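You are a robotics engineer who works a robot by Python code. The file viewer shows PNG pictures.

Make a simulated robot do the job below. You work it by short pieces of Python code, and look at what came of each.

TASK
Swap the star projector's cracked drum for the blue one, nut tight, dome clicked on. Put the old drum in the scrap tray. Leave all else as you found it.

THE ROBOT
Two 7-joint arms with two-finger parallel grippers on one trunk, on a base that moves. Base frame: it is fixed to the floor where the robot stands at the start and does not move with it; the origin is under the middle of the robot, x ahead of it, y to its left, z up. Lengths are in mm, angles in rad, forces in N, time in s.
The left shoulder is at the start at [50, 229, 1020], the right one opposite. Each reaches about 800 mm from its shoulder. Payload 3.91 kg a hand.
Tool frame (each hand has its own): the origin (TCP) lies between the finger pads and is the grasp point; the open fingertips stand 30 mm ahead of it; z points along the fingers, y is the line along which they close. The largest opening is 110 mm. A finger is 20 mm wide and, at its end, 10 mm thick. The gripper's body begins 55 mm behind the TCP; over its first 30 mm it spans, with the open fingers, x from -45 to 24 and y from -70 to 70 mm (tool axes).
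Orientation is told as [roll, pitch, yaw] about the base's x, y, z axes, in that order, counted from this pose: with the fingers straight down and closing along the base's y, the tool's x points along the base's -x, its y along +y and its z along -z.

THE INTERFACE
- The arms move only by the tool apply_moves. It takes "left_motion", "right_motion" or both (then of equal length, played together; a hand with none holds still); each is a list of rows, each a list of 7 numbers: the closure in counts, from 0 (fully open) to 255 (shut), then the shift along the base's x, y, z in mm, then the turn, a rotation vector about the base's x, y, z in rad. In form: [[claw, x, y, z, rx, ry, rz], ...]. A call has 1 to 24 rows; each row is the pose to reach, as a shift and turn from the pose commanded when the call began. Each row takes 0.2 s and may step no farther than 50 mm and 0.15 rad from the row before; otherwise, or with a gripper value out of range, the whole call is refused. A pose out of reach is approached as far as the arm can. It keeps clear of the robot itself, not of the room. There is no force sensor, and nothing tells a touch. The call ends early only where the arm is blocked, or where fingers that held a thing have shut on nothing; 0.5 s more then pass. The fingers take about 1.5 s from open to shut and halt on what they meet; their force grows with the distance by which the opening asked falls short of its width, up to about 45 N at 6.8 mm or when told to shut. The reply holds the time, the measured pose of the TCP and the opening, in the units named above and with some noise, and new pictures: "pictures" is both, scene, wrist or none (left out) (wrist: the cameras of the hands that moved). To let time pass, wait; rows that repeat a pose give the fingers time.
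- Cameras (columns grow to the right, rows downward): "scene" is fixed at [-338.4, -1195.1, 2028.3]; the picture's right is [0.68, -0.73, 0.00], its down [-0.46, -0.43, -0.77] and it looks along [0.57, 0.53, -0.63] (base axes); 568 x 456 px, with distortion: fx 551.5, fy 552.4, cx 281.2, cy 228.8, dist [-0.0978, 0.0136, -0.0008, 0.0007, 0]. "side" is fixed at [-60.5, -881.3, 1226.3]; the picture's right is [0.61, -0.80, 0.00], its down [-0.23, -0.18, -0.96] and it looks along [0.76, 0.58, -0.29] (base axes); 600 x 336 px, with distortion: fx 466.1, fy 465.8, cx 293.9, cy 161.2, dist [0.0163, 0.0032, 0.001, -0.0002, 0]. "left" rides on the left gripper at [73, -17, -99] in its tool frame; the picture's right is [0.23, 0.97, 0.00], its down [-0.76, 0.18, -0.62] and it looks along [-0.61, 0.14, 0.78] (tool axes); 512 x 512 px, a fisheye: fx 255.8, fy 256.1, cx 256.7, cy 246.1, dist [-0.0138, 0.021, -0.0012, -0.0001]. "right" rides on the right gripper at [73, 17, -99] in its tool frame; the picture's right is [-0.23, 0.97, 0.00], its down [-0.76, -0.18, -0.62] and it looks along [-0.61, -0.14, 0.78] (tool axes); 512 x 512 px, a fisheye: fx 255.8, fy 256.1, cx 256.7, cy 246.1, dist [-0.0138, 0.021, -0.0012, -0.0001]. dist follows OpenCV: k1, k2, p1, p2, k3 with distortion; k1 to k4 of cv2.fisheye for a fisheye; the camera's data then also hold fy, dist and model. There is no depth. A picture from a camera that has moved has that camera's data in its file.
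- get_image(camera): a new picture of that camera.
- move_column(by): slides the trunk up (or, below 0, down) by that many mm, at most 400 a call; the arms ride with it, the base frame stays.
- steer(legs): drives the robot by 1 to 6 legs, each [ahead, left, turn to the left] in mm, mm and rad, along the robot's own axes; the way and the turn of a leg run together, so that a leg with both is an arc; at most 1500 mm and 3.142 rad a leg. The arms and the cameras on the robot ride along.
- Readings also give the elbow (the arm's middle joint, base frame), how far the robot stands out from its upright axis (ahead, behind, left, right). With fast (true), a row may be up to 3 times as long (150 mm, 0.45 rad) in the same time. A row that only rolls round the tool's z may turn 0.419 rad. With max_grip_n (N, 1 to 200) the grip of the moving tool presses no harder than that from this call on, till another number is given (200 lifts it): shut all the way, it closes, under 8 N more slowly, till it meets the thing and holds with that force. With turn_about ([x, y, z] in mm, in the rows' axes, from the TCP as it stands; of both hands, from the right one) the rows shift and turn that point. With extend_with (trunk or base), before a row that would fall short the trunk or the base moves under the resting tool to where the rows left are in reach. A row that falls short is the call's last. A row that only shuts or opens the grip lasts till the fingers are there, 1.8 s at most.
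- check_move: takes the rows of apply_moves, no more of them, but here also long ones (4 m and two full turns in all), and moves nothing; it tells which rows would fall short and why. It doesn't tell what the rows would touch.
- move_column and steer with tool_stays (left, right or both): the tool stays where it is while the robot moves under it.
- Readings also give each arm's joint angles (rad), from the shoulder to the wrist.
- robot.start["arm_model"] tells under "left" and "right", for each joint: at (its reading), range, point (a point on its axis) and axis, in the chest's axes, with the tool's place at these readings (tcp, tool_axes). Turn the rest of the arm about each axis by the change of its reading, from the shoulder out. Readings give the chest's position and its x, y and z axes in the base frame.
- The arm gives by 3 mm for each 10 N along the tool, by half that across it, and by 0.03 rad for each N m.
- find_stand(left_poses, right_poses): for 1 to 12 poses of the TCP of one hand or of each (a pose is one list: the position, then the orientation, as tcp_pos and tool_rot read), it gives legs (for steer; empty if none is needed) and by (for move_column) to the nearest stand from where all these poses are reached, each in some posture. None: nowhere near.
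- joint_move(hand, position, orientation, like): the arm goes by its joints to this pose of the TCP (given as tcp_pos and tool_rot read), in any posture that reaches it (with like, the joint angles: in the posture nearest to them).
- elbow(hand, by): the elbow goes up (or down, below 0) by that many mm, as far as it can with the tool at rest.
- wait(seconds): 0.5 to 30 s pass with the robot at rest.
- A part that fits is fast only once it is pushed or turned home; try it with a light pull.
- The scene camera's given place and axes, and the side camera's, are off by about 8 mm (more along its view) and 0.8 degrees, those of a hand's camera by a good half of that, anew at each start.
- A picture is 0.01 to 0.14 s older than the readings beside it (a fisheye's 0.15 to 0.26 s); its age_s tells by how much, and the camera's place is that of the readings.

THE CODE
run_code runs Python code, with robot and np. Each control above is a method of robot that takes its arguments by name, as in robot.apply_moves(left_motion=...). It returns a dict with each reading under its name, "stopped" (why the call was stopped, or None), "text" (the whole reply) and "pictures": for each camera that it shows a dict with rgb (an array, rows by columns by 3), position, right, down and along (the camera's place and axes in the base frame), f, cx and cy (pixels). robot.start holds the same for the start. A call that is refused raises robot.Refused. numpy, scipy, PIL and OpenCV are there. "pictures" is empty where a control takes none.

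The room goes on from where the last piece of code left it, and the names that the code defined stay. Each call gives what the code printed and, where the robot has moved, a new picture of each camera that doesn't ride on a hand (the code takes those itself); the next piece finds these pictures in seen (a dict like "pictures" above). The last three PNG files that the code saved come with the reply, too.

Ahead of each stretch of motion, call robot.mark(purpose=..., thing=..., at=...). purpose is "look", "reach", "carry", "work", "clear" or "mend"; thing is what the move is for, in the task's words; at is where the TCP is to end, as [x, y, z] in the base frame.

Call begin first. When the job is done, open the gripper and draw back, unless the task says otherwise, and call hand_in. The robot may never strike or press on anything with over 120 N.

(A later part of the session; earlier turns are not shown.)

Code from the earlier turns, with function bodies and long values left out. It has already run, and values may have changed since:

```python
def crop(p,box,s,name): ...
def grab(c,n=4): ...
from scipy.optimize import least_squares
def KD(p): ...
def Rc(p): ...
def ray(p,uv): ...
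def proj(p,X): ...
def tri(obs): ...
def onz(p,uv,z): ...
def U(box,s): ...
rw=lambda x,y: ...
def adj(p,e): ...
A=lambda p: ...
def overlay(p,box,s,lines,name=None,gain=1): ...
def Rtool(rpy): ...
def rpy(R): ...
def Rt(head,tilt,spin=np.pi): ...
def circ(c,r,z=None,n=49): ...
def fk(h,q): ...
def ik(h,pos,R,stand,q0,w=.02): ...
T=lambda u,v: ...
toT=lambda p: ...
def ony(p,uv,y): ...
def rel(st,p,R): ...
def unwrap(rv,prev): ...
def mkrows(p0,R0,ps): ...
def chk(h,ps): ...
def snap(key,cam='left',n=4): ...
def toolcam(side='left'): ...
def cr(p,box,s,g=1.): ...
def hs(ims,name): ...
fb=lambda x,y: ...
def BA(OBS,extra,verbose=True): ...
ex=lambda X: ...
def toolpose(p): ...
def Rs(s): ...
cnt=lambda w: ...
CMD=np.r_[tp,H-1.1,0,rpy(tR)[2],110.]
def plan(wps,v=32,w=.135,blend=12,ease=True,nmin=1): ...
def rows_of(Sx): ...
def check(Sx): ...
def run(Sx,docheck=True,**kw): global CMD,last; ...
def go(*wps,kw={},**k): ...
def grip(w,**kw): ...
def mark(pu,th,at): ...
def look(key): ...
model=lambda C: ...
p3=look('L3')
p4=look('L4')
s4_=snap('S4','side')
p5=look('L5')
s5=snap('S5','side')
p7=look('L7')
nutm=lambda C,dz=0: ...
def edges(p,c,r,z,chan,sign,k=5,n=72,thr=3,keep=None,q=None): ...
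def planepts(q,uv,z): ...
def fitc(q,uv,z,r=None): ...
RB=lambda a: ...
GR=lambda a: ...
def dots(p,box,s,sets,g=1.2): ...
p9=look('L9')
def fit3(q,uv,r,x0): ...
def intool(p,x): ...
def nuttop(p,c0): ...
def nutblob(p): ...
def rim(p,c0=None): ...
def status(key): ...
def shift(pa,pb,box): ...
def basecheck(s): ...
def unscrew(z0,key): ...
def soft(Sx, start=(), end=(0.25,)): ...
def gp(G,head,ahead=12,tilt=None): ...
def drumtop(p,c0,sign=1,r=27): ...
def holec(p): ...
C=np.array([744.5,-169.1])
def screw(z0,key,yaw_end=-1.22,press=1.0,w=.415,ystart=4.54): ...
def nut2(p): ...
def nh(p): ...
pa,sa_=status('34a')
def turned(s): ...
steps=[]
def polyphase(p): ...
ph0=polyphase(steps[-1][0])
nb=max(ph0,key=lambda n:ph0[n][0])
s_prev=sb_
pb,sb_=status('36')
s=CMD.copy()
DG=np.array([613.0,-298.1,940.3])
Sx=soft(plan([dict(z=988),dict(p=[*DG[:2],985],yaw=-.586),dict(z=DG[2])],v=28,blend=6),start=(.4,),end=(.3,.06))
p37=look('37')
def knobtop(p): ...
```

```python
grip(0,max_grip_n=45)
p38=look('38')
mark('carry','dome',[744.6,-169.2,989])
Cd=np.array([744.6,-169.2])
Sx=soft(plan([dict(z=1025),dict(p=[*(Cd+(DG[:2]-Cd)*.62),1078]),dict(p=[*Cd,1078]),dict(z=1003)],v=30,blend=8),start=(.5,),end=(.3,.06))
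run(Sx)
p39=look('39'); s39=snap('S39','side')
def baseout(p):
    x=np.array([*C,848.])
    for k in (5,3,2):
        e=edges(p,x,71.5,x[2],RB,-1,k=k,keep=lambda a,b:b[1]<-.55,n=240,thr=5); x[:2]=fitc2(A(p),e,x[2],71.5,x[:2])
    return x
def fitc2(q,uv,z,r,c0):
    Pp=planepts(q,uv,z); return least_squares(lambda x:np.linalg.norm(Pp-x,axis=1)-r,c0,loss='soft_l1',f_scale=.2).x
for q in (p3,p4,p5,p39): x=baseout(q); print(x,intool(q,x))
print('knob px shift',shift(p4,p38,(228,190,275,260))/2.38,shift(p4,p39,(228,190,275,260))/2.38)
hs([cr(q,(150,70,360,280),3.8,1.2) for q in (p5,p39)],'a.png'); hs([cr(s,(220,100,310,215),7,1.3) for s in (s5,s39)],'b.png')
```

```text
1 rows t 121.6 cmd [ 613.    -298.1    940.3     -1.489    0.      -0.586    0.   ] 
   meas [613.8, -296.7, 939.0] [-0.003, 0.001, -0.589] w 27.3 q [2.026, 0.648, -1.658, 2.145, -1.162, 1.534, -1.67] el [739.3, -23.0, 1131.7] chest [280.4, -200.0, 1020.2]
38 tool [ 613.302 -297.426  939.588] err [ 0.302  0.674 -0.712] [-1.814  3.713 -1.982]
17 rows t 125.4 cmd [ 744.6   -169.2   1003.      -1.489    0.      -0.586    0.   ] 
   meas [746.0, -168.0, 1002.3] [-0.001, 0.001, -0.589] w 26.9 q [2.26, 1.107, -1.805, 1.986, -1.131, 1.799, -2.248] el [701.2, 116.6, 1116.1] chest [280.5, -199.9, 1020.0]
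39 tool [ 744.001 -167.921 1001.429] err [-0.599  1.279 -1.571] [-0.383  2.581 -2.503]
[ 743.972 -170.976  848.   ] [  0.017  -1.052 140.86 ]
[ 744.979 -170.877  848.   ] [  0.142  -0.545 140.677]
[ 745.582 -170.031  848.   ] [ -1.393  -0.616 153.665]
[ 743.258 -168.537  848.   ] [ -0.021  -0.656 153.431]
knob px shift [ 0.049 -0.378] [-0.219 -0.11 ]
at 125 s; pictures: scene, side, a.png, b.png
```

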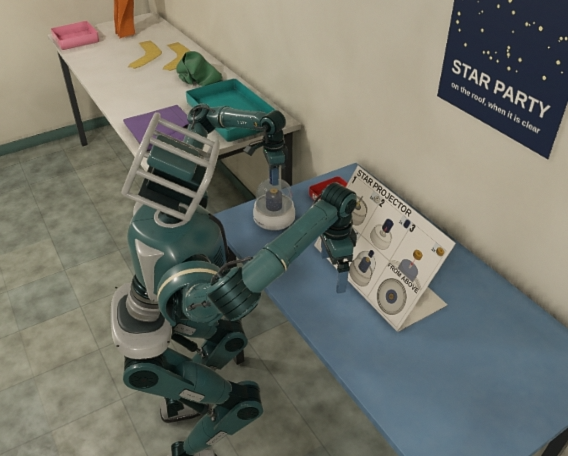

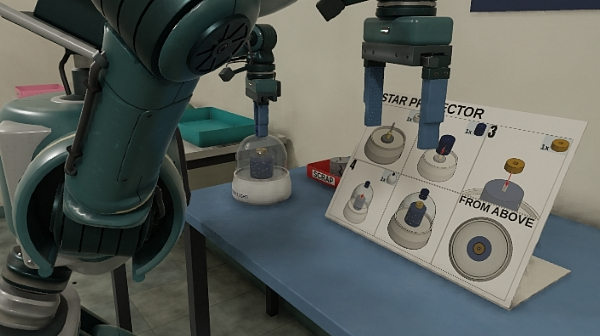

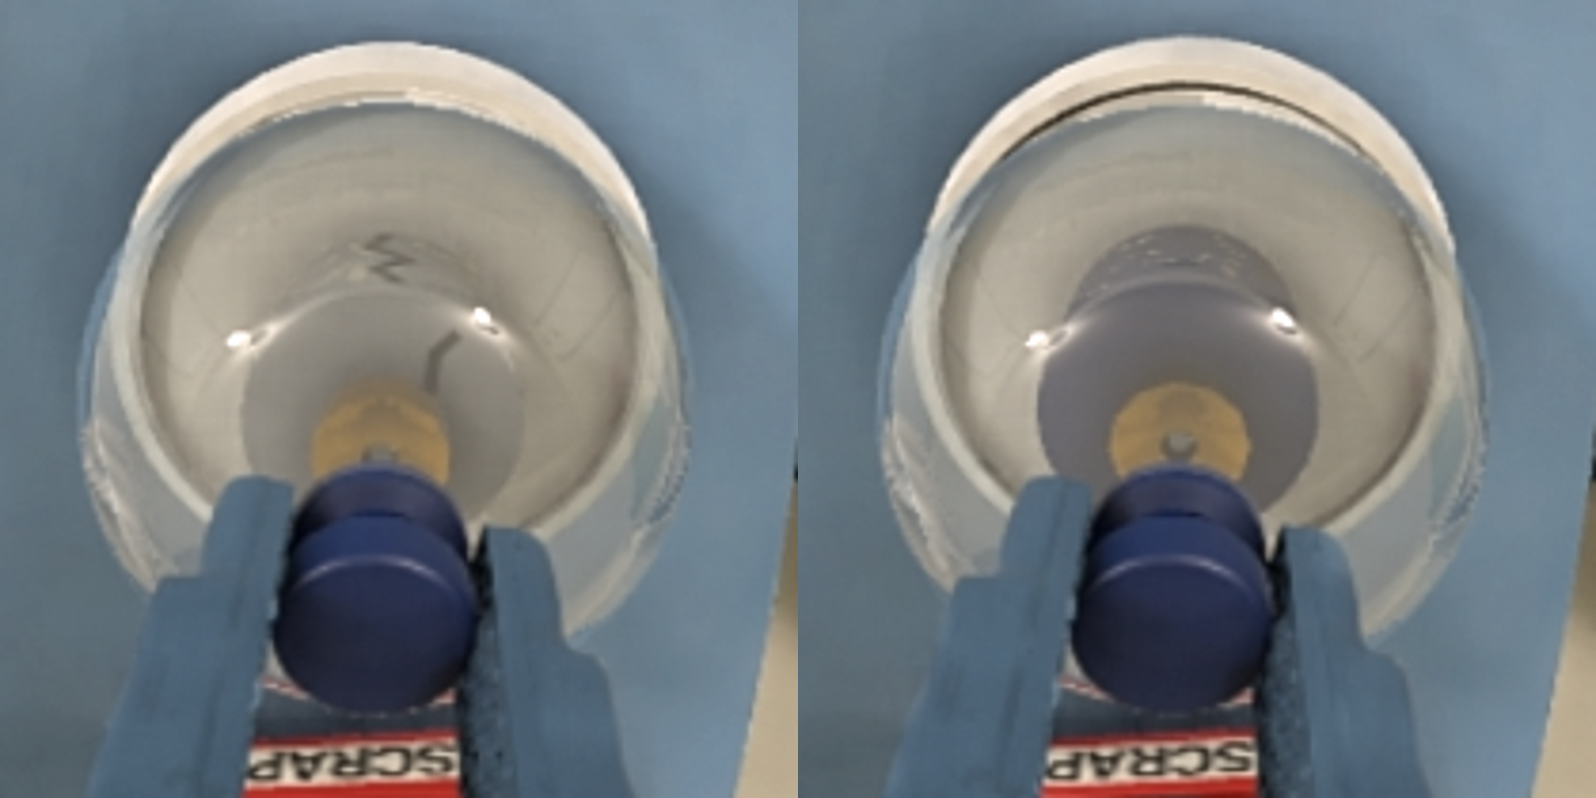

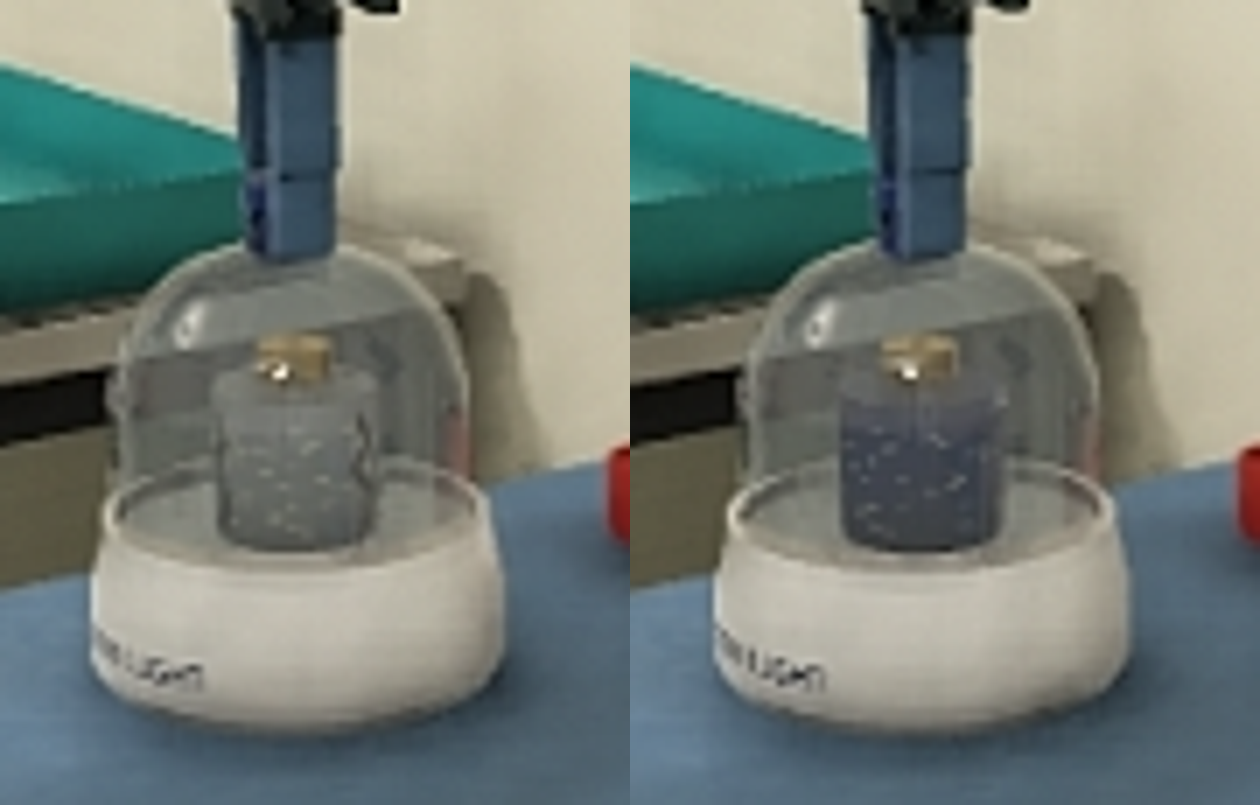

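```python
mark('work','dome',[*Cd,983])
run(soft(plan([dict(z=983)],v=4),end=(.2,)))
p40=look('40'); s40=snap('S40','side')
def domecheck(p,s):
    print('  knob px',shift(p4,p,(228,190,275,260))/2.38,'base px',shift(p4,p,(215,76,295,92))/2.38)
    print('  side: gripper',shift(s4_,s,(245,98,285,112)),'dome R',shift(s4_,s,(272,137,286,150)),'dome L',shift(s4_,s,(238,140,252,152)),'base',shift(s4_,s,(240,196,290,208)))
domecheck(p40,s40)
hs([cr(q,(150,70,360,280),3.8,1.2) for q in (p4,p40)],'a.png'); hs([cr(s,(220,100,310,215),7,1.3) for s in (s4_,s40)],'b.png')
```

```text
8 rows t 127.1 cmd [ 744.6   -169.2    983.      -1.489    0.      -0.586    0.   ] 
   meas [744.3, -170.1, 989.5] [-0.003, 0.001, -0.589] w 26.9 q [2.265, 1.117, -1.848, 2.011, -1.147, 1.761, -2.251] el [701.1, 123.1, 1117.0] chest [280.7, -200.1, 1020.4]
40 tool [ 743.435 -169.161  989.15 ] err [-1.165  0.039  6.15 ] [-1.282  4.05  -3.234]
  knob px [-0.097 -0.1  ] base px [0.444 0.672]
  side: gripper [-2.174 -0.51 ] dome R [-1.522  0.319] dome L [-1.896  0.142] base [-2.48   0.236]
at 127 s; pictures: scene, side, a.png, b.png
```

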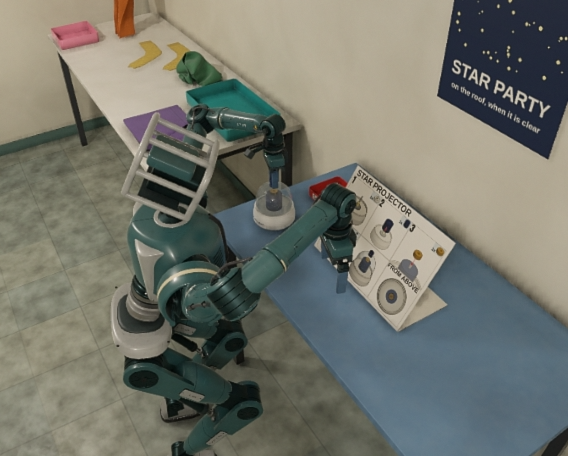

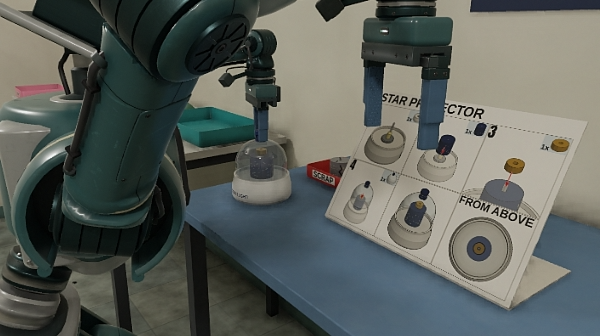

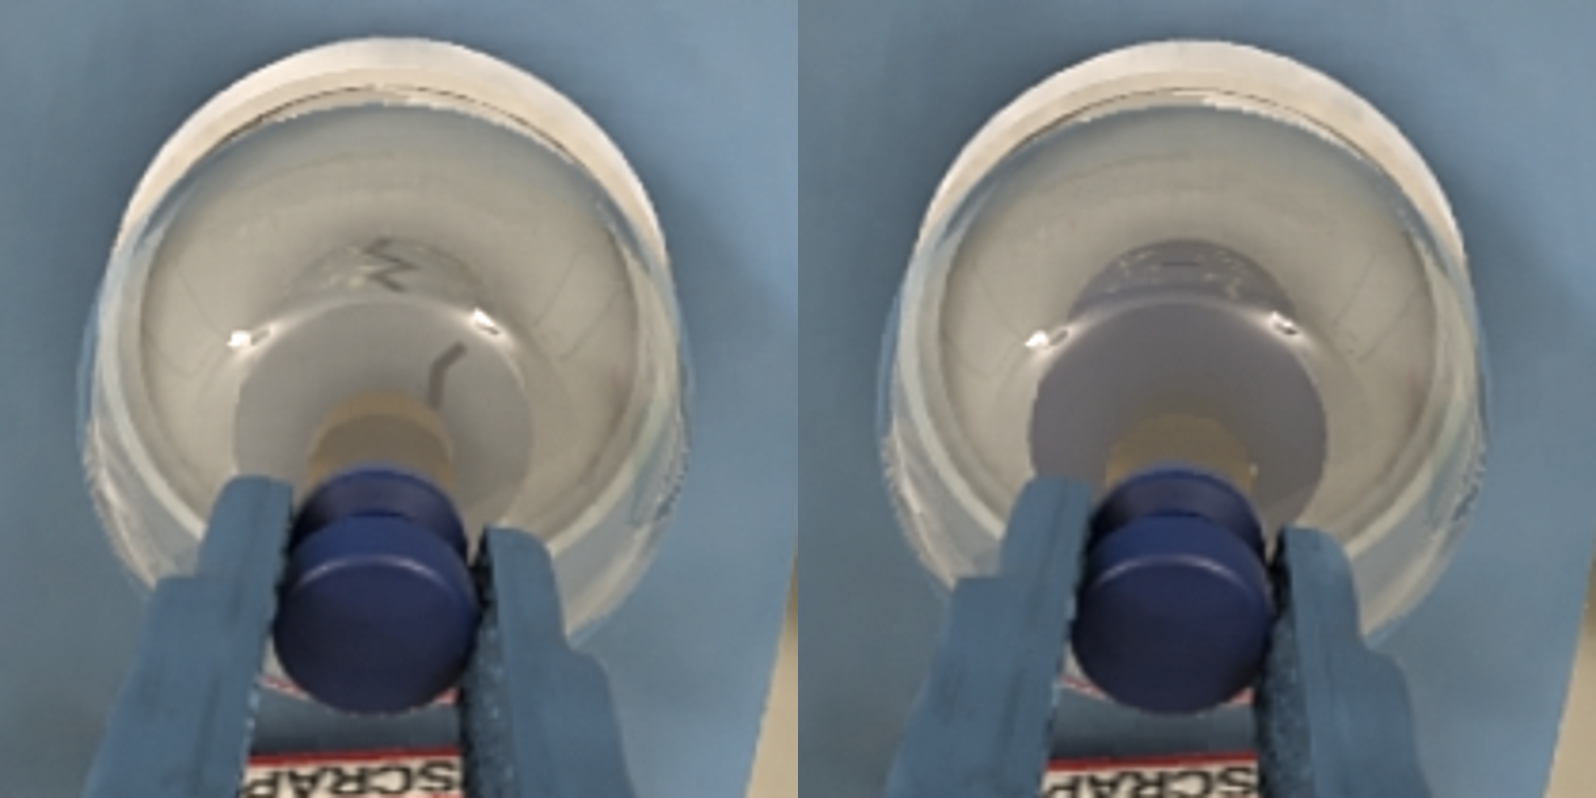

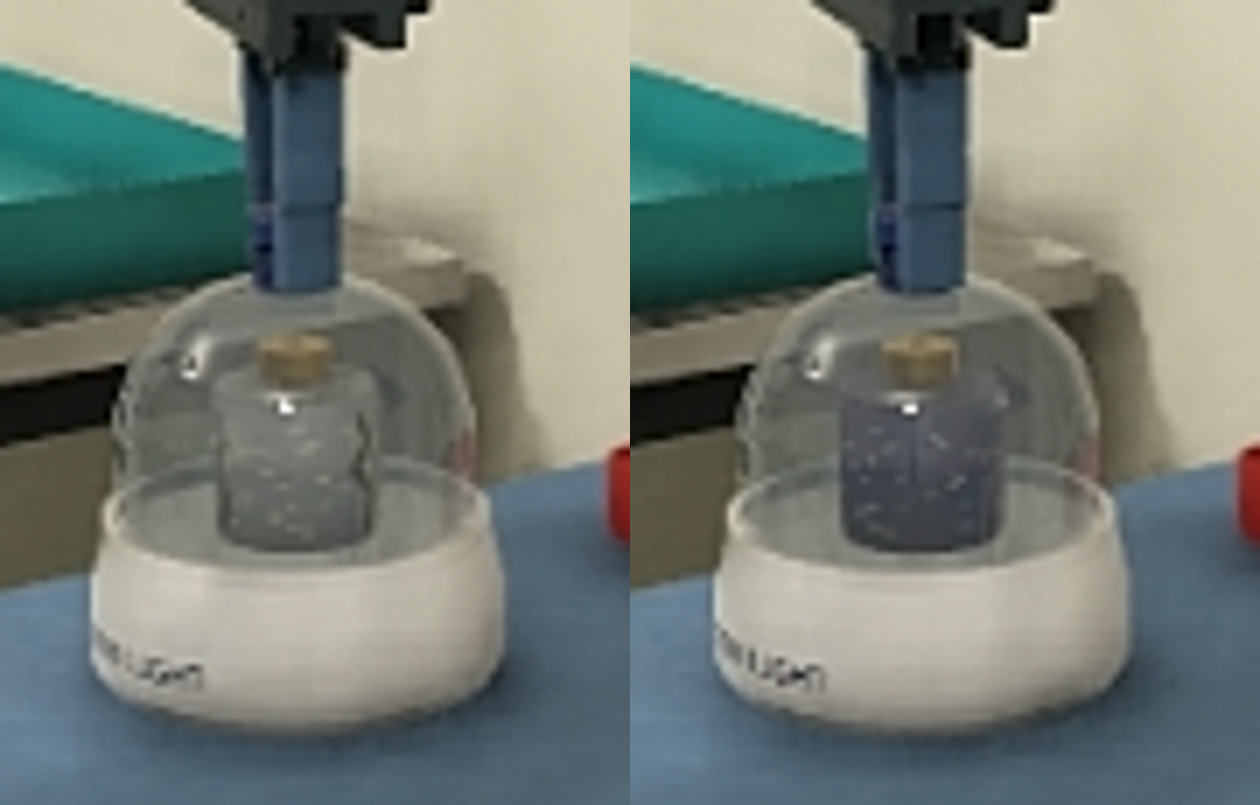

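```python
mark('work','dome',[*Cd,991.2])
Sx=np.array([CMD.copy() for i in range(4)]); Sx[:,2]=[986.5,989.5,990.8,991.2]
run(Sx)
p41=look('41'); s41=snap('S41','side'); domecheck(p41,s41)
print('vs pressed: gripper',shift(s40,s41,(245,98,285,112)),'dome',shift(s40,s41,(272,137,286,150)),shift(s40,s41,(238,140,252,152)),'base',shift(s40,s41,(240,196,290,208)),'tray px',shift(p40,p41,(222,262,272,285))/2.38,'drum px',shift(p40,p41,(205,160,230,190))/2.38)
```

```text
4 rows t 128.0 cmd [ 744.6   -169.2    991.2     -1.489    0.      -0.586    0.   ] 
   meas [744.4, -170.1, 989.5] [-0.003, 0.001, -0.589] w 26.9 q [2.265, 1.117, -1.845, 2.012, -1.145, 1.765, -2.25] el [701.1, 123.1, 1117.0] chest [281.6, -199.6, 1021.4]
41 tool [ 743.521 -169.167  989.142] err [-1.079  0.033 -2.058] [-1.284  4.174 -3.314]
  knob px [-0.096 -0.099] base px [0.383 0.663]
  side: gripper [-2.119 -0.512] dome R [-1.472  0.34 ] dome L [-1.833  0.086] base [-2.301  0.218]
vs pressed: gripper [0.064 0.009] dome [0.046 0.02 ] [ 0.063 -0.049] base [ 0.128 -0.028] tray px [-0.002 -0.012] drum px [ 0.003 -0.009]
at 128 s; pictures: scene, side
```

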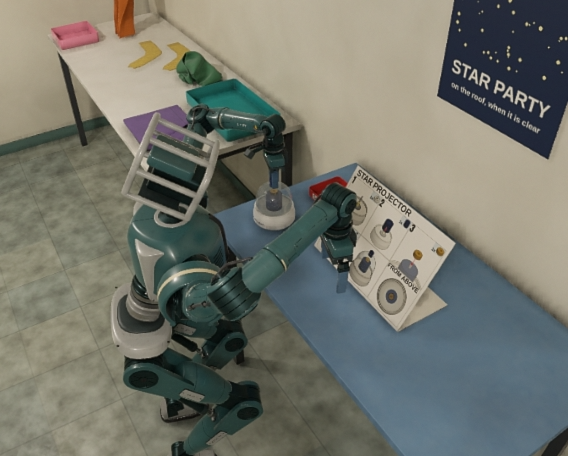

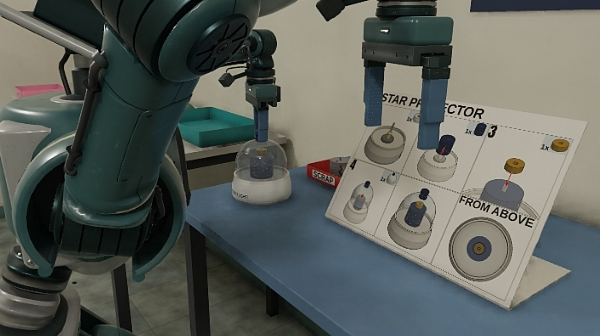

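```python
mark('clear','dome',[700,-110,1080])
grip(56)
p42=look('42'); s42=snap('S42','side')
print('hand spring',shift(s41,s42,(245,92,285,106)),'dome',shift(s41,s42,(272,137,286,150)),shift(s41,s42,(238,140,252,152)))
hs([cr(s,(220,80,310,215),7,1.3) for s in (s41,s42)],'b.png')
```

```text
1 rows t 128.8 cmd [ 744.6   -169.2    991.2     -1.489    0.      -0.586   56.   ] 
   meas [744.7, -168.4, 990.2] [-0.003, 0.001, -0.589] w 55.9 q [2.265, 1.121, -1.845, 2.011, -1.147, 1.765, -2.251] el [697.5, 123.4, 1114.9] chest [281.8, -199.5, 1021.6]
42 tool [ 743.894 -168.273  989.325] err [-0.706  0.927 -1.875] [-1.274  4.415 -3.416]
hand spring [-0.139 -0.316] dome [-0.026  0.038] [-0.04   0.012]
at 129 s; pictures: scene, side, b.png
```

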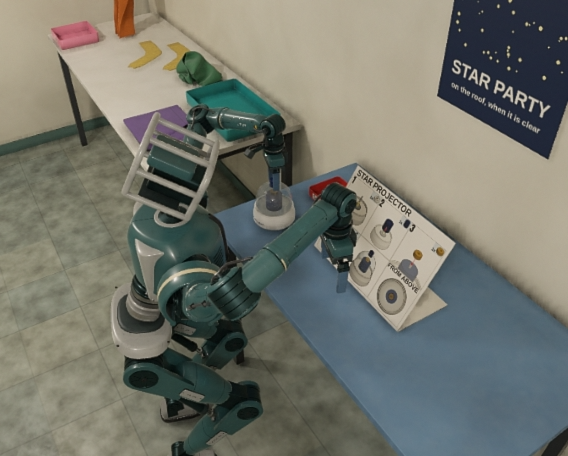

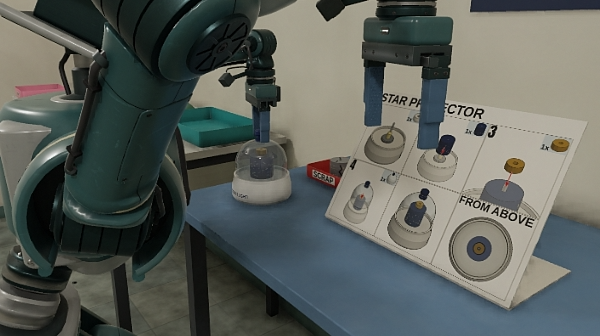

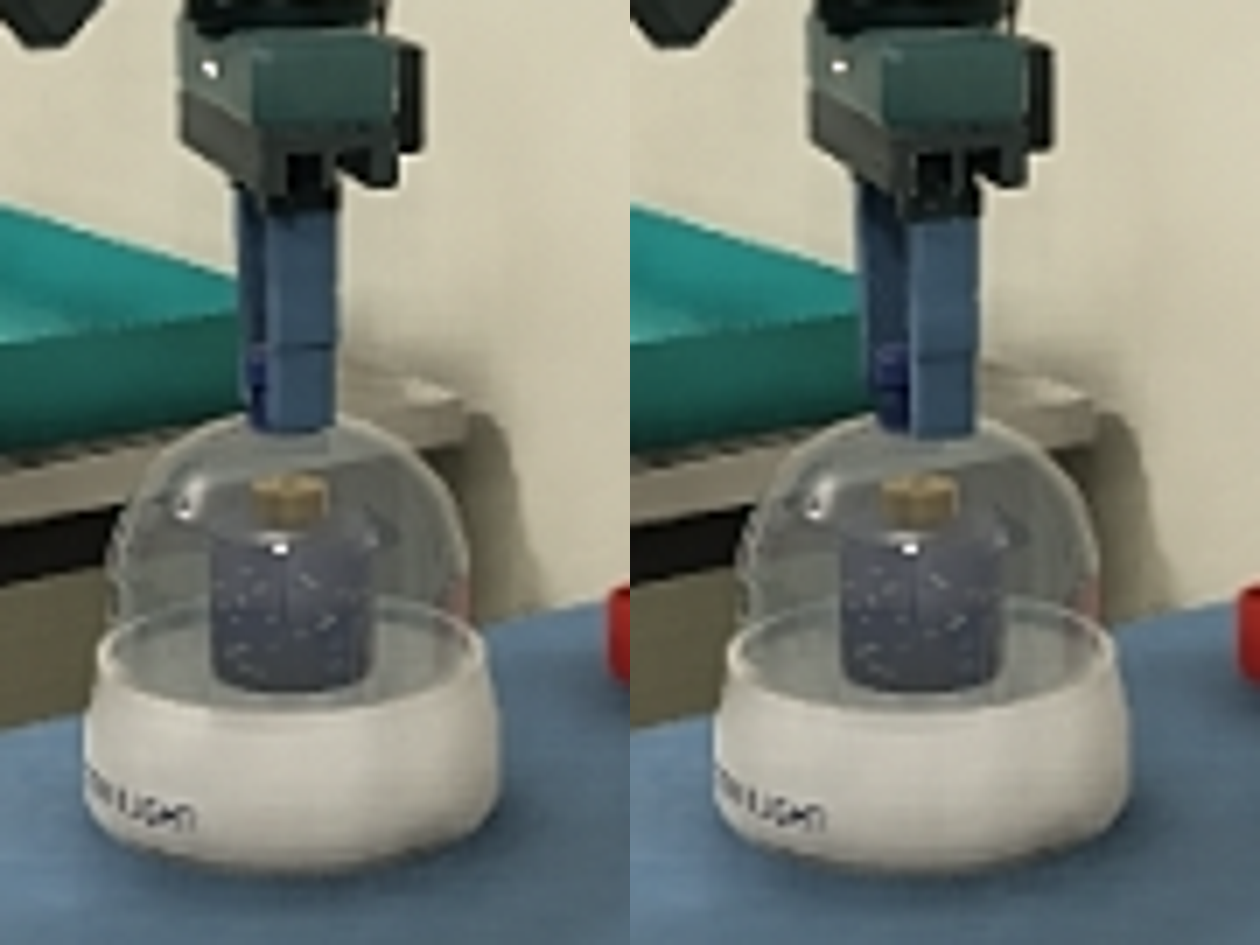

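```python
mark('work','dome',[*Cd,992.5])
grip(0)
s43=snap('S43','side')
Sx=np.array([CMD.copy() for i in range(3)]); Sx[:,2]=[991.9,992.4,992.5]
run(Sx)
p44=look('44'); s44=snap('S44','side')
print('gripper',shift(s43,s44,(245,98,285,112)),'dome',shift(s43,s44,(272,137,286,150)),shift(s43,s44,(238,140,252,152)),'base',shift(s43,s44,(240,196,290,208)))
```

```text
1 rows t 129.8 cmd [ 744.6   -169.2    991.2     -1.489    0.      -0.586    0.   ] 
   meas [744.5, -168.7, 990.2] [-0.003, 0.001, -0.589] w 26.8 q [2.265, 1.119, -1.845, 2.011, -1.147, 1.765, -2.25] el [697.5, 123.4, 1114.9] chest [281.8, -199.5, 1021.6]
3 rows t 130.5 cmd [ 744.6   -169.2    992.5     -1.489    0.      -0.586    0.   ] 
   meas [743.8, -168.4, 991.8] [-0.003, 0.001, -0.589] w 26.8 q [2.267, 1.117, -1.841, 2.009, -1.143, 1.768, -2.251] el [700.6, 120.6, 1114.2] chest [281.9, -199.5, 1021.6]
44 tool [ 742.815 -168.69   990.844] err [-1.785  0.51  -1.656] [-1.487  4.217 -3.361]
gripper [-0.05  -1.505] dome [ 0.989 -0.356] [-2.259 -0.173] base [0.014 0.   ]
at 131 s; pictures: scene, side
```

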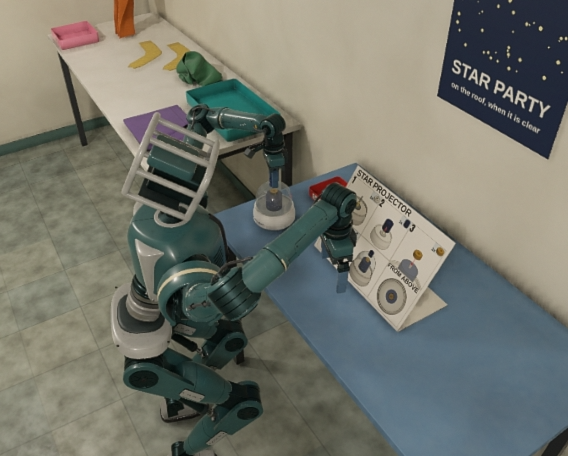

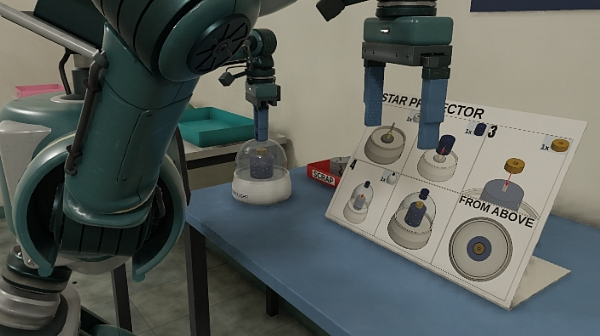

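```python
mark('work','dome',[*Cd,980.5])
zs=[996,1001,1004,1002,997,992,988,984.5,982,980.8,980.5]
Sx=np.array([CMD.copy() for z in zs]); Sx[:,2]=zs
run(Sx)
p45=look('45'); s45=snap('S45','side')
G=lambda a,b:shift(a,b,(245,98,285,112))
print('pressed now vs pressed before',G(s40,s45),'vs regrip',G(s43,s45),'knob px vs 44',shift(p44,p45,(228,190,275,260))/2.38); domecheck(p45,s45)
zs=[985,989,991,991.6]
Sx=np.array([CMD.copy() for z in zs]); Sx[:,2]=zs
mark('work','dome',[*Cd,991.6])
run(Sx)
p46=look('46'); s46=snap('S46','side'); print('pull vs pressed',G(s45,s46)); domecheck(p46,s46)
```

```text
11 rows t 132.9 cmd [ 744.6   -169.2    980.5     -1.489    0.      -0.586    0.   ] 
   meas [743.7, -170.4, 990.8] [0.002, -0.002, -0.592] w 26.8 q [2.25, 1.121, -1.827, 2.012, -1.154, 1.77, -2.248] el [703.5, 120.2, 1109.1] chest [281.5, -199.7, 1020.1]
45 tool [ 742.907 -170.478  990.761] err [-1.693 -1.278 10.261] [-0.669 -0.617 -2.901]
pressed now vs pressed before [0.121 0.014] vs regrip [0.052 0.304] knob px vs 44 [0.037 0.051]
  knob px [-0.007 -0.399] base px [0.003 0.253]
  side: gripper [-2.052 -0.527] dome R [-1.505  0.327] dome L [-1.914  0.142] base [-2.465  0.232]
4 rows t 133.8 cmd [ 744.6   -169.2    991.6     -1.489    0.      -0.586    0.   ] 
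   meas [743.8, -170.3, 990.9] [0.002, -0.002, -0.592] w 26.8 q [2.25, 1.121, -1.822, 2.014, -1.152, 1.772, -2.244] el [703.5, 120.2, 1109.1] chest [281.3, -200.7, 1019.9]
46 tool [ 742.927 -170.425  990.788] err [-1.673 -1.225 -0.812] [-1.091 -0.842 -2.983]
pull vs pressed [-0.138 -0.069]
  knob px [-0.082 -0.416] base px [0.051 0.105]
  side: gripper [-2.182 -0.588] dome R [-1.516  0.338] dome L [-1.893  0.068] base [-2.299  0.261]
at 134 s; pictures: scene, side
```

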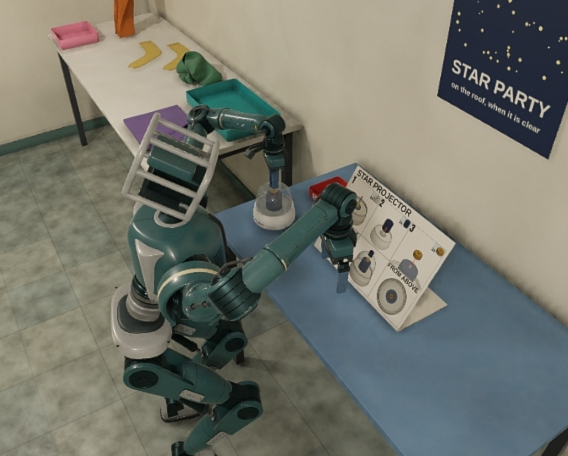

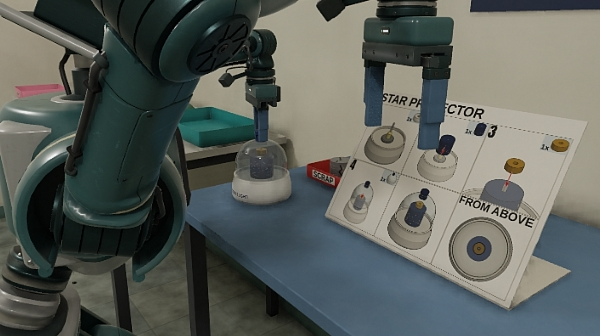

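```python
mark('clear','dome',[700,-110,1080])
grip(42)
p47=look('47'); s47=snap('S47','side')
G2=lambda a,b:shift(a,b,(245,90,285,103))
print('hand spring (side)',G2(s46,s47),' first time',G2(s41,s42),' when freed',G2(s43,s44))
print('by pose',toolpose(p47)[0]-toolpose(p46)[0],toolpose(p42)[0]-toolpose(p41)[0])
for a,b in ((p46,p47),(p41,p42)): print('knob px',shift(a,b,(236,190,266,260))/2.38,'base px',shift(a,b,(215,76,295,92))/2.38)
```

```text
1 rows t 134.6 cmd [ 744.6   -169.2    991.6     -1.489    0.      -0.586   42.   ] 
   meas [745.2, -166.8, 990.8] [0.002, -0.002, -0.592] w 42.1 q [2.25, 1.124, -1.822, 2.016, -1.154, 1.773, -2.246] el [701.2, 121.9, 1113.4] chest [281.3, -200.3, 1020.2]
47 tool [ 743.375 -167.605  990.201] err [-1.225  1.595 -1.399] [-1.259  0.453 -3.883]
hand spring (side) [-1.21  -0.348]  first time [-0.08  -0.474]  when freed [-0.008 -1.374]
by pose [ 0.448  2.82  -0.586] [0.373 0.894 0.183]
knob px [-4.001  0.587] base px [-1.674  0.454]
knob px [-2.51  -0.761] base px [-1.115 -0.462]
at 135 s; pictures: scene, side
```

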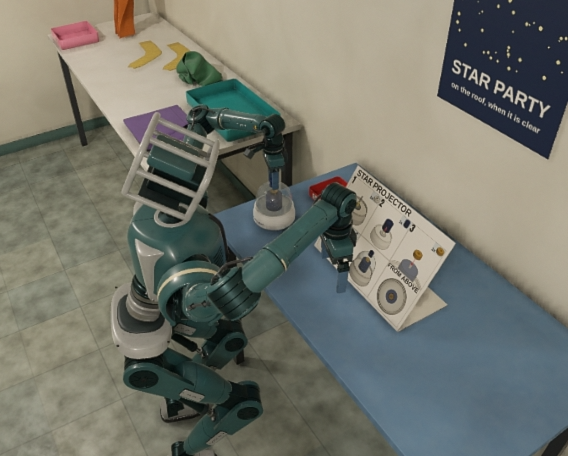

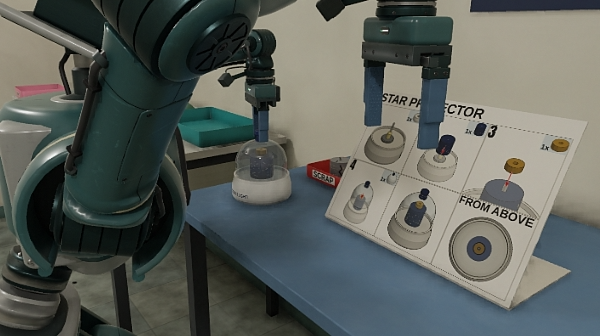

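```python
mark('work','dome',[744.0,-171.1,992.4])
s=CMD.copy(); s[:2]+=[-.6,-1.9]; s[6]=32; s2=s.copy(); s2[6]=0
run(np.array([s,s2]),docheck=False)
p48=look('48'); s48=snap('S48','side')
Sx=np.array([CMD.copy() for i in range(2)]); Sx[:,2]+=[.5,.8]
run(Sx,docheck=False)
p49=look('49'); s49=snap('S49','side')
print('gripper',G(s48,s49),G2(s48,s49),'dome',shift(s48,s49,(272,137,286,150)),shift(s48,s49,(238,140,252,152))); domecheck(p49,s49)
```

```text
2 rows t 135.3 cmd [ 744.    -171.1    991.6     -1.489    0.      -0.586    0.   ] 
   meas [743.5, -169.2, 991.1] [0.003, -0.002, -0.59] w 27.0 q [2.248, 1.117, -1.822, 2.014, -1.152, 1.773, -2.239] el [703.9, 121.0, 1111.7] chest [281.6, -198.8, 1020.3]
48 tool [ 743.083 -170.155  989.953] err [-0.917  0.945 -1.647] [ 0.029 -2.192 -2.135]
2 rows t 135.9 cmd [ 744.    -171.1    992.4     -1.489    0.      -0.586    0.   ] 
   meas [744.5, -169.3, 992.4] [0.004, -0.002, -0.592] w 26.9 q [2.25, 1.112, -1.82, 2.011, -1.15, 1.775, -2.241] el [701.8, 119.5, 1114.3] chest [281.4, -199.0, 1020.3]
49 tool [ 742.881 -170.818  990.9  ] err [-1.119  0.282 -1.5  ] [ 2.433 -0.916 -5.009]
gripper [ 1.012 -1.081] [ 1.323 -1.001] dome [ 1.261 -0.343] [ 0.212 -0.491]
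  knob px [-0.086 -0.589] base px [1.021 0.181]
  side: gripper [-1.105 -1.846] dome R [-0.167  0.001] dome L [-1.754 -0.333] base [-2.42   0.225]
at 136 s; pictures: scene, side
```

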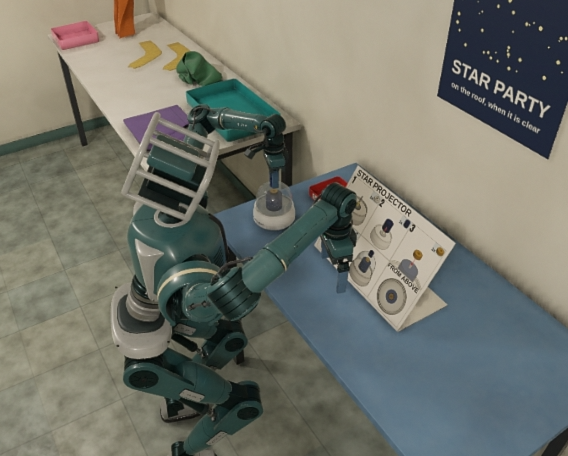

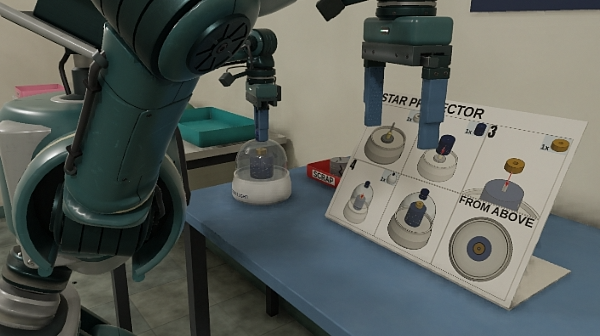

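```python
mark('work','dome',[744.0,-171.1,996])
sp=s49; tot=G(s48,s49); zc0=991.6; z48=toolpose(p48)[0][2]
for i in range(5):
    s=CMD.copy(); s[2]+=.7; run(s[None],docheck=False)
    sN=snap('S50_%d'%i,'side'); pN=snap('50_%d'%i,n=1); tot=tot+G(sp,sN); sp=sN
    lag=(CMD[2]-zc0)+tot[1]
    print('>>> cmd rise',round(CMD[2]-zc0,2),'side',tot,'pose',toolpose(pN)[0]-toolpose(p48)[0],'lag',round(lag,2),'base',shift(s48,sN,(240,196,290,208)))
    if lag>.55: break
```

```text
1 rows t 136.4 cmd [ 744.    -171.1    993.1     -1.489    0.      -0.586    0.   ] 
   meas [744.5, -168.8, 992.9] [0.003, -0.002, -0.592] w 26.9 q [2.25, 1.114, -1.819, 2.011, -1.148, 1.777, -2.241] el [701.6, 119.0, 1112.5] chest [281.5, -199.1, 1020.3]
>>> cmd rise 1.5 side [ 0.49  -1.586] pose [-0.426 -0.532  2.075] lag -0.09 base [-0.003 -0.02 ]
1 rows t 137.1 cmd [ 744.    -171.1    993.8     -1.489    0.      -0.586    0.   ] 
   meas [746.0, -169.9, 991.8] [-0.002, 0.002, -0.588] w 26.9 q [2.25, 1.114, -1.819, 2.004, -1.147, 1.778, -2.246] el [704.3, 119.0, 1112.5] chest [281.4, -199.0, 1020.3]
>>> cmd rise 2.2 side [ 1.238 -2.889] pose [1.076 0.497 1.986] lag -0.69 base [ 0.003 -0.007]
1 rows t 137.8 cmd [ 744.    -171.1    994.5     -1.489    0.      -0.586    0.   ] 
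   meas [745.0, -170.3, 992.5] [0.002, -0.002, -0.592] w 26.9 q [2.25, 1.112, -1.817, 2.007, -1.147, 1.778, -2.243] el [701.6, 121.0, 1115.1] chest [281.5, -199.0, 1020.3]
>>> cmd rise 2.9 side [ 0.767 -2.949] pose [ 0.956 -0.099  3.397] lag -0.05 base [-0.004 -0.004]
1 rows t 138.2 cmd [ 744.    -171.1    995.2     -1.489    0.      -0.586    0.   ] 
   meas [743.2, -169.9, 994.6] [0.001, -0.002, -0.592] w 26.9 q [2.251, 1.112, -1.815, 2.007, -1.147, 1.78, -2.243] el [701.6, 121.0, 1115.1] chest [281.5, -199.1, 1020.3]
>>> cmd rise 3.6 side [ 0.731 -3.4  ] pose [ 0.657 -0.013  4.455] lag 0.2 base [-0.006  0.003]
1 rows t 138.6 cmd [ 744.    -171.1    995.9     -1.489    0.      -0.586    0.   ] 
   meas [744.5, -169.1, 995.6] [-0.002, -0.001, -0.59] w 26.9 q [2.251, 1.112, -1.815, 2.005, -1.145, 1.78, -2.243] el [701.6, 121.0, 1115.1] chest [281.5, -199.1, 1020.3]
>>> cmd rise 4.3 side [ 0.714 -4.196] pose [0.912 0.421 4.985] lag 0.1 base [-0.018  0.014]
at 139 s; pictures: scene, side
```

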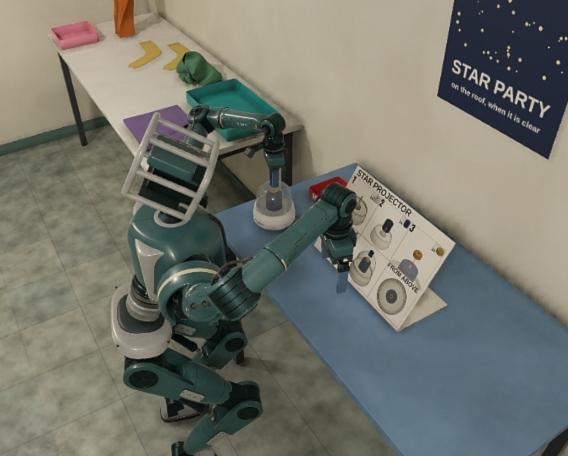

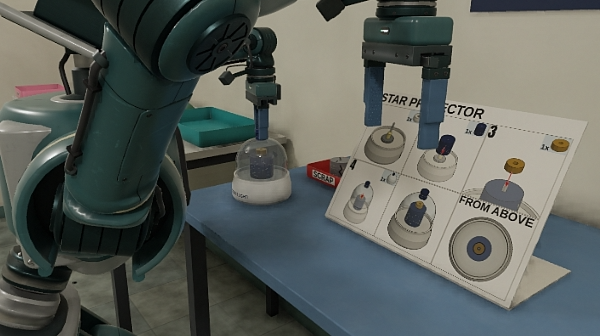

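```python
pA=snap('51a')
mark('mend','dome',[744.2,-170.6,1020])
Sx=np.array([CMD.copy() for i in range(3)]); Sx[:,2]+=[.5,1.0,1.5]
run(Sx,docheck=False,max_grip_n=1)
pB=look('51b'); sB=snap('S51','side')
print('knob px',shift(pA,pB,(236,190,266,260))/2.38,'gripper',G(sp,sB))
hs([cr(q,(190,170,310,290),5,1.2) for q in (pA,pB)],'a.png')
```

```text
3 rows t 139.7 cmd [ 744.    -171.1    997.4     -1.489    0.      -0.586    0.   ] 
   meas [744.0, -170.0, 997.5] [-0.002, -0.001, -0.59] w 27.7 q [2.253, 1.108, -1.81, 1.998, -1.141, 1.785, -2.244] el [698.6, 120.7, 1115.3] chest [281.5, -199.1, 1020.3]
51b tool [ 743.567 -169.839  997.249] err [-0.433  1.261 -0.151] [-1.339 -0.2   -2.828]
knob px [-0.04  -0.022] gripper [ 0.452 -2.829]
at 140 s; pictures: scene, side, a.png
```

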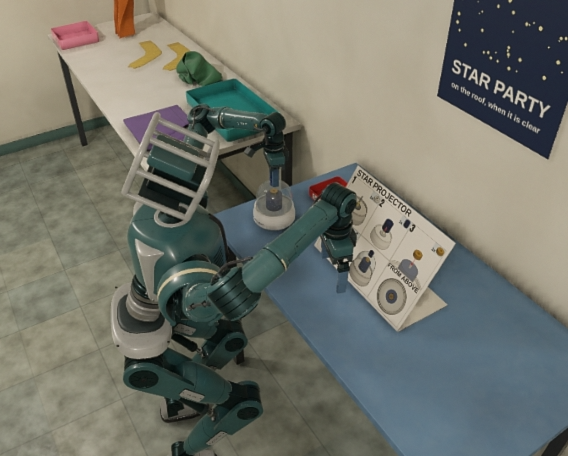

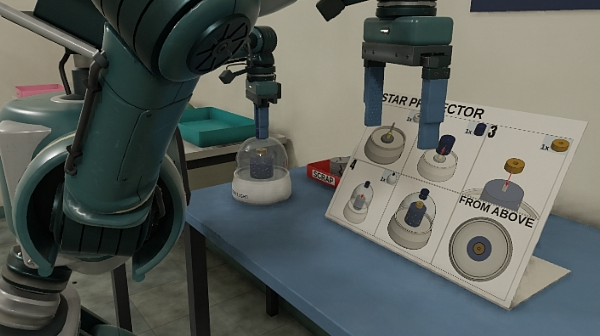

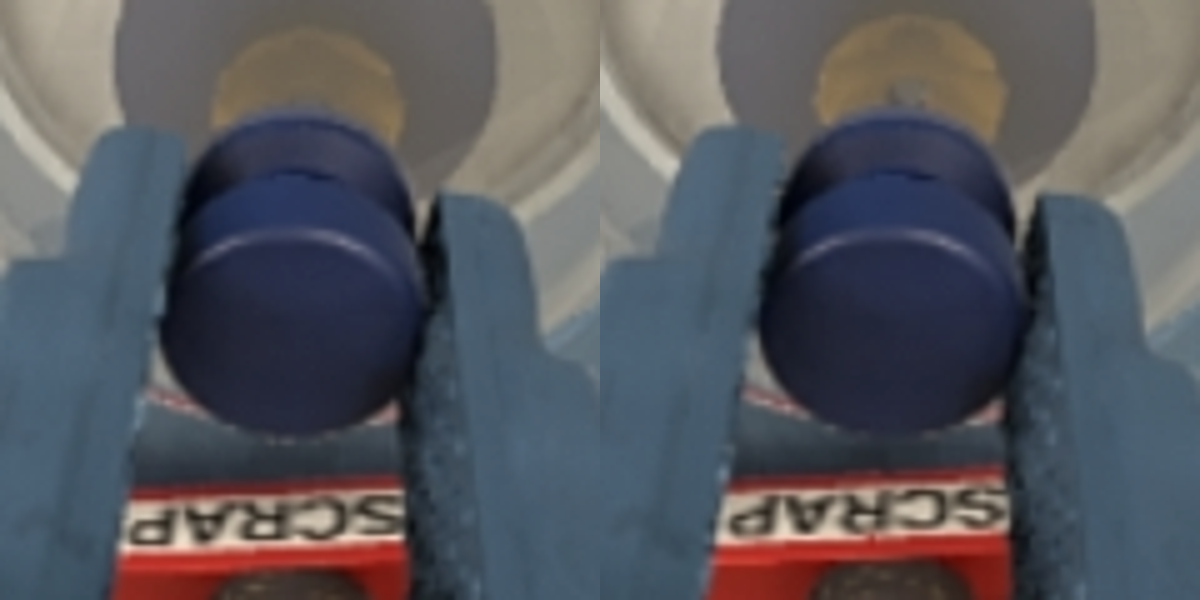

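```python
off=intool(pB,baseout(pB))[:2]-np.array([.1,-.55]); dxy=(Rs(CMD)@np.r_[off,0])[:2]; print(off,dxy)
Cd=CMD[:2]+np.clip(dxy,-1.3,1.3)*.9
mark('work','dome',[*Cd,980.5])
zs=[998.5,1006,1015,1020,1017,1009,1002,997,992.5,988,984.5,982,980.8,980.5]
Sx=np.array([CMD.copy() for z in zs]); Sx[:,2]=zs; Sx[2:,:2]=Cd
run(Sx,max_grip_n=45)
p52=look('52'); s52=snap('S52','side'); print('vs press 2',G(s45,s52)); domecheck(p52,s52)
```

```text
[1.128 0.949] [-0.415  1.415]
14 rows t 142.6 cmd [ 743.626 -169.93   980.5     -1.489    0.      -0.586    0.   ] 
   meas [744.2, -170.6, 991.7] [0.002, -0.006, -0.59] w 26.9 q [2.248, 1.121, -1.826, 2.016, -1.157, 1.768, -2.244] el [702.5, 120.1, 1111.9] chest [279.5, -198.6, 1020.3]
52 tool [ 743.86  -169.794  989.554] err [0.233 0.136 9.054] [-4.95  -3.158 -2.803]
vs press 2 [-0.464 -0.272]
  knob px [-0.025 -0.475] base px [ 0.185 -0.155]
  side: gripper [-2.547 -0.849] dome R [-1.501  0.327] dome L [-1.938  0.119] base [-2.46   0.253]
at 143 s; pictures: scene, side
```

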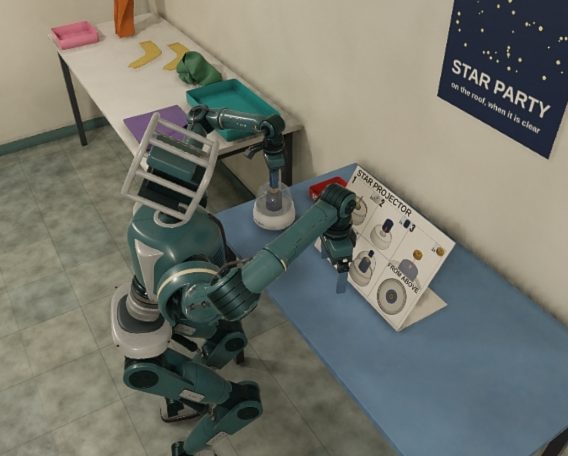

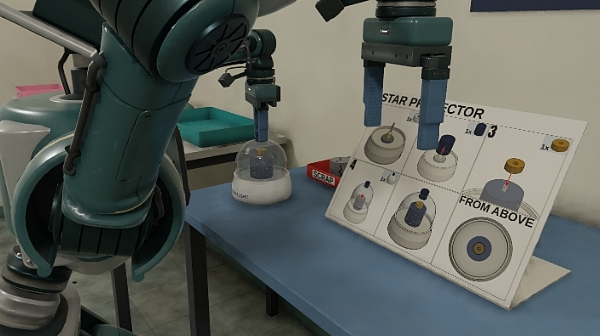

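```python
mark('work','dome',[*Cd,995])
zs=[984.5,988,989]
Sx=np.array([CMD.copy() for z in zs]); Sx[:,2]=zs; run(Sx,docheck=False)
zs=[989.2,989.5,989.9,990.5,991.5,992.7,994,995]
Sx=np.array([CMD.copy() for z in zs]); Sx[:,2]=zs; run(Sx,docheck=False,max_grip_n=1)
p53=look('53'); s53=snap('S53','side'); print('gripper vs pressed',G(s52,s53),'knob px',shift(p52,p53,(236,190,266,260))/2.38); domecheck(p53,s53)
hs([cr(q,(190,170,310,290),5,1.2) for q in (p52,p53)],'a.png'); hs([cr(s,(220,100,310,215),7,1.3) for s in (s52,s53)],'b.png')
```

```text
3 rows t 143.4 cmd [ 743.626 -169.93   989.      -1.489    0.      -0.586    0.   ] 
   meas [744.2, -170.6, 991.7] [0.002, -0.006, -0.59] w 26.9 q [2.248, 1.119, -1.822, 2.016, -1.155, 1.77, -2.243] el [702.5, 120.1, 1111.9] chest [281.8, -199.0, 1020.6]
8 rows t 145.5 cmd [ 743.626 -169.93   995.      -1.489    0.      -0.586    0.   ] 
   meas [743.8, -168.3, 995.4] [-0.001, -0.001, -0.589] w 27.8 q [2.251, 1.115, -1.812, 2.009, -1.147, 1.782, -2.241] el [702.4, 119.9, 1112.7] chest [283.0, -200.0, 1020.2]
53 tool [ 742.949 -168.797  994.796] err [-0.677  1.133 -0.204] [-1.24  -0.906 -2.376]
gripper vs pressed [ 0.19  -4.253] knob px [-0.138 -1.019]
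  knob px [-0.069 -1.423] base px [0.155 0.23 ]
  side: gripper [-2.317 -5.07 ] dome R [ 0.903 -0.213] dome L [-2.742 -1.366] base [-2.397  0.205]
at 146 s; pictures: scene, side, a.png, b.png
```

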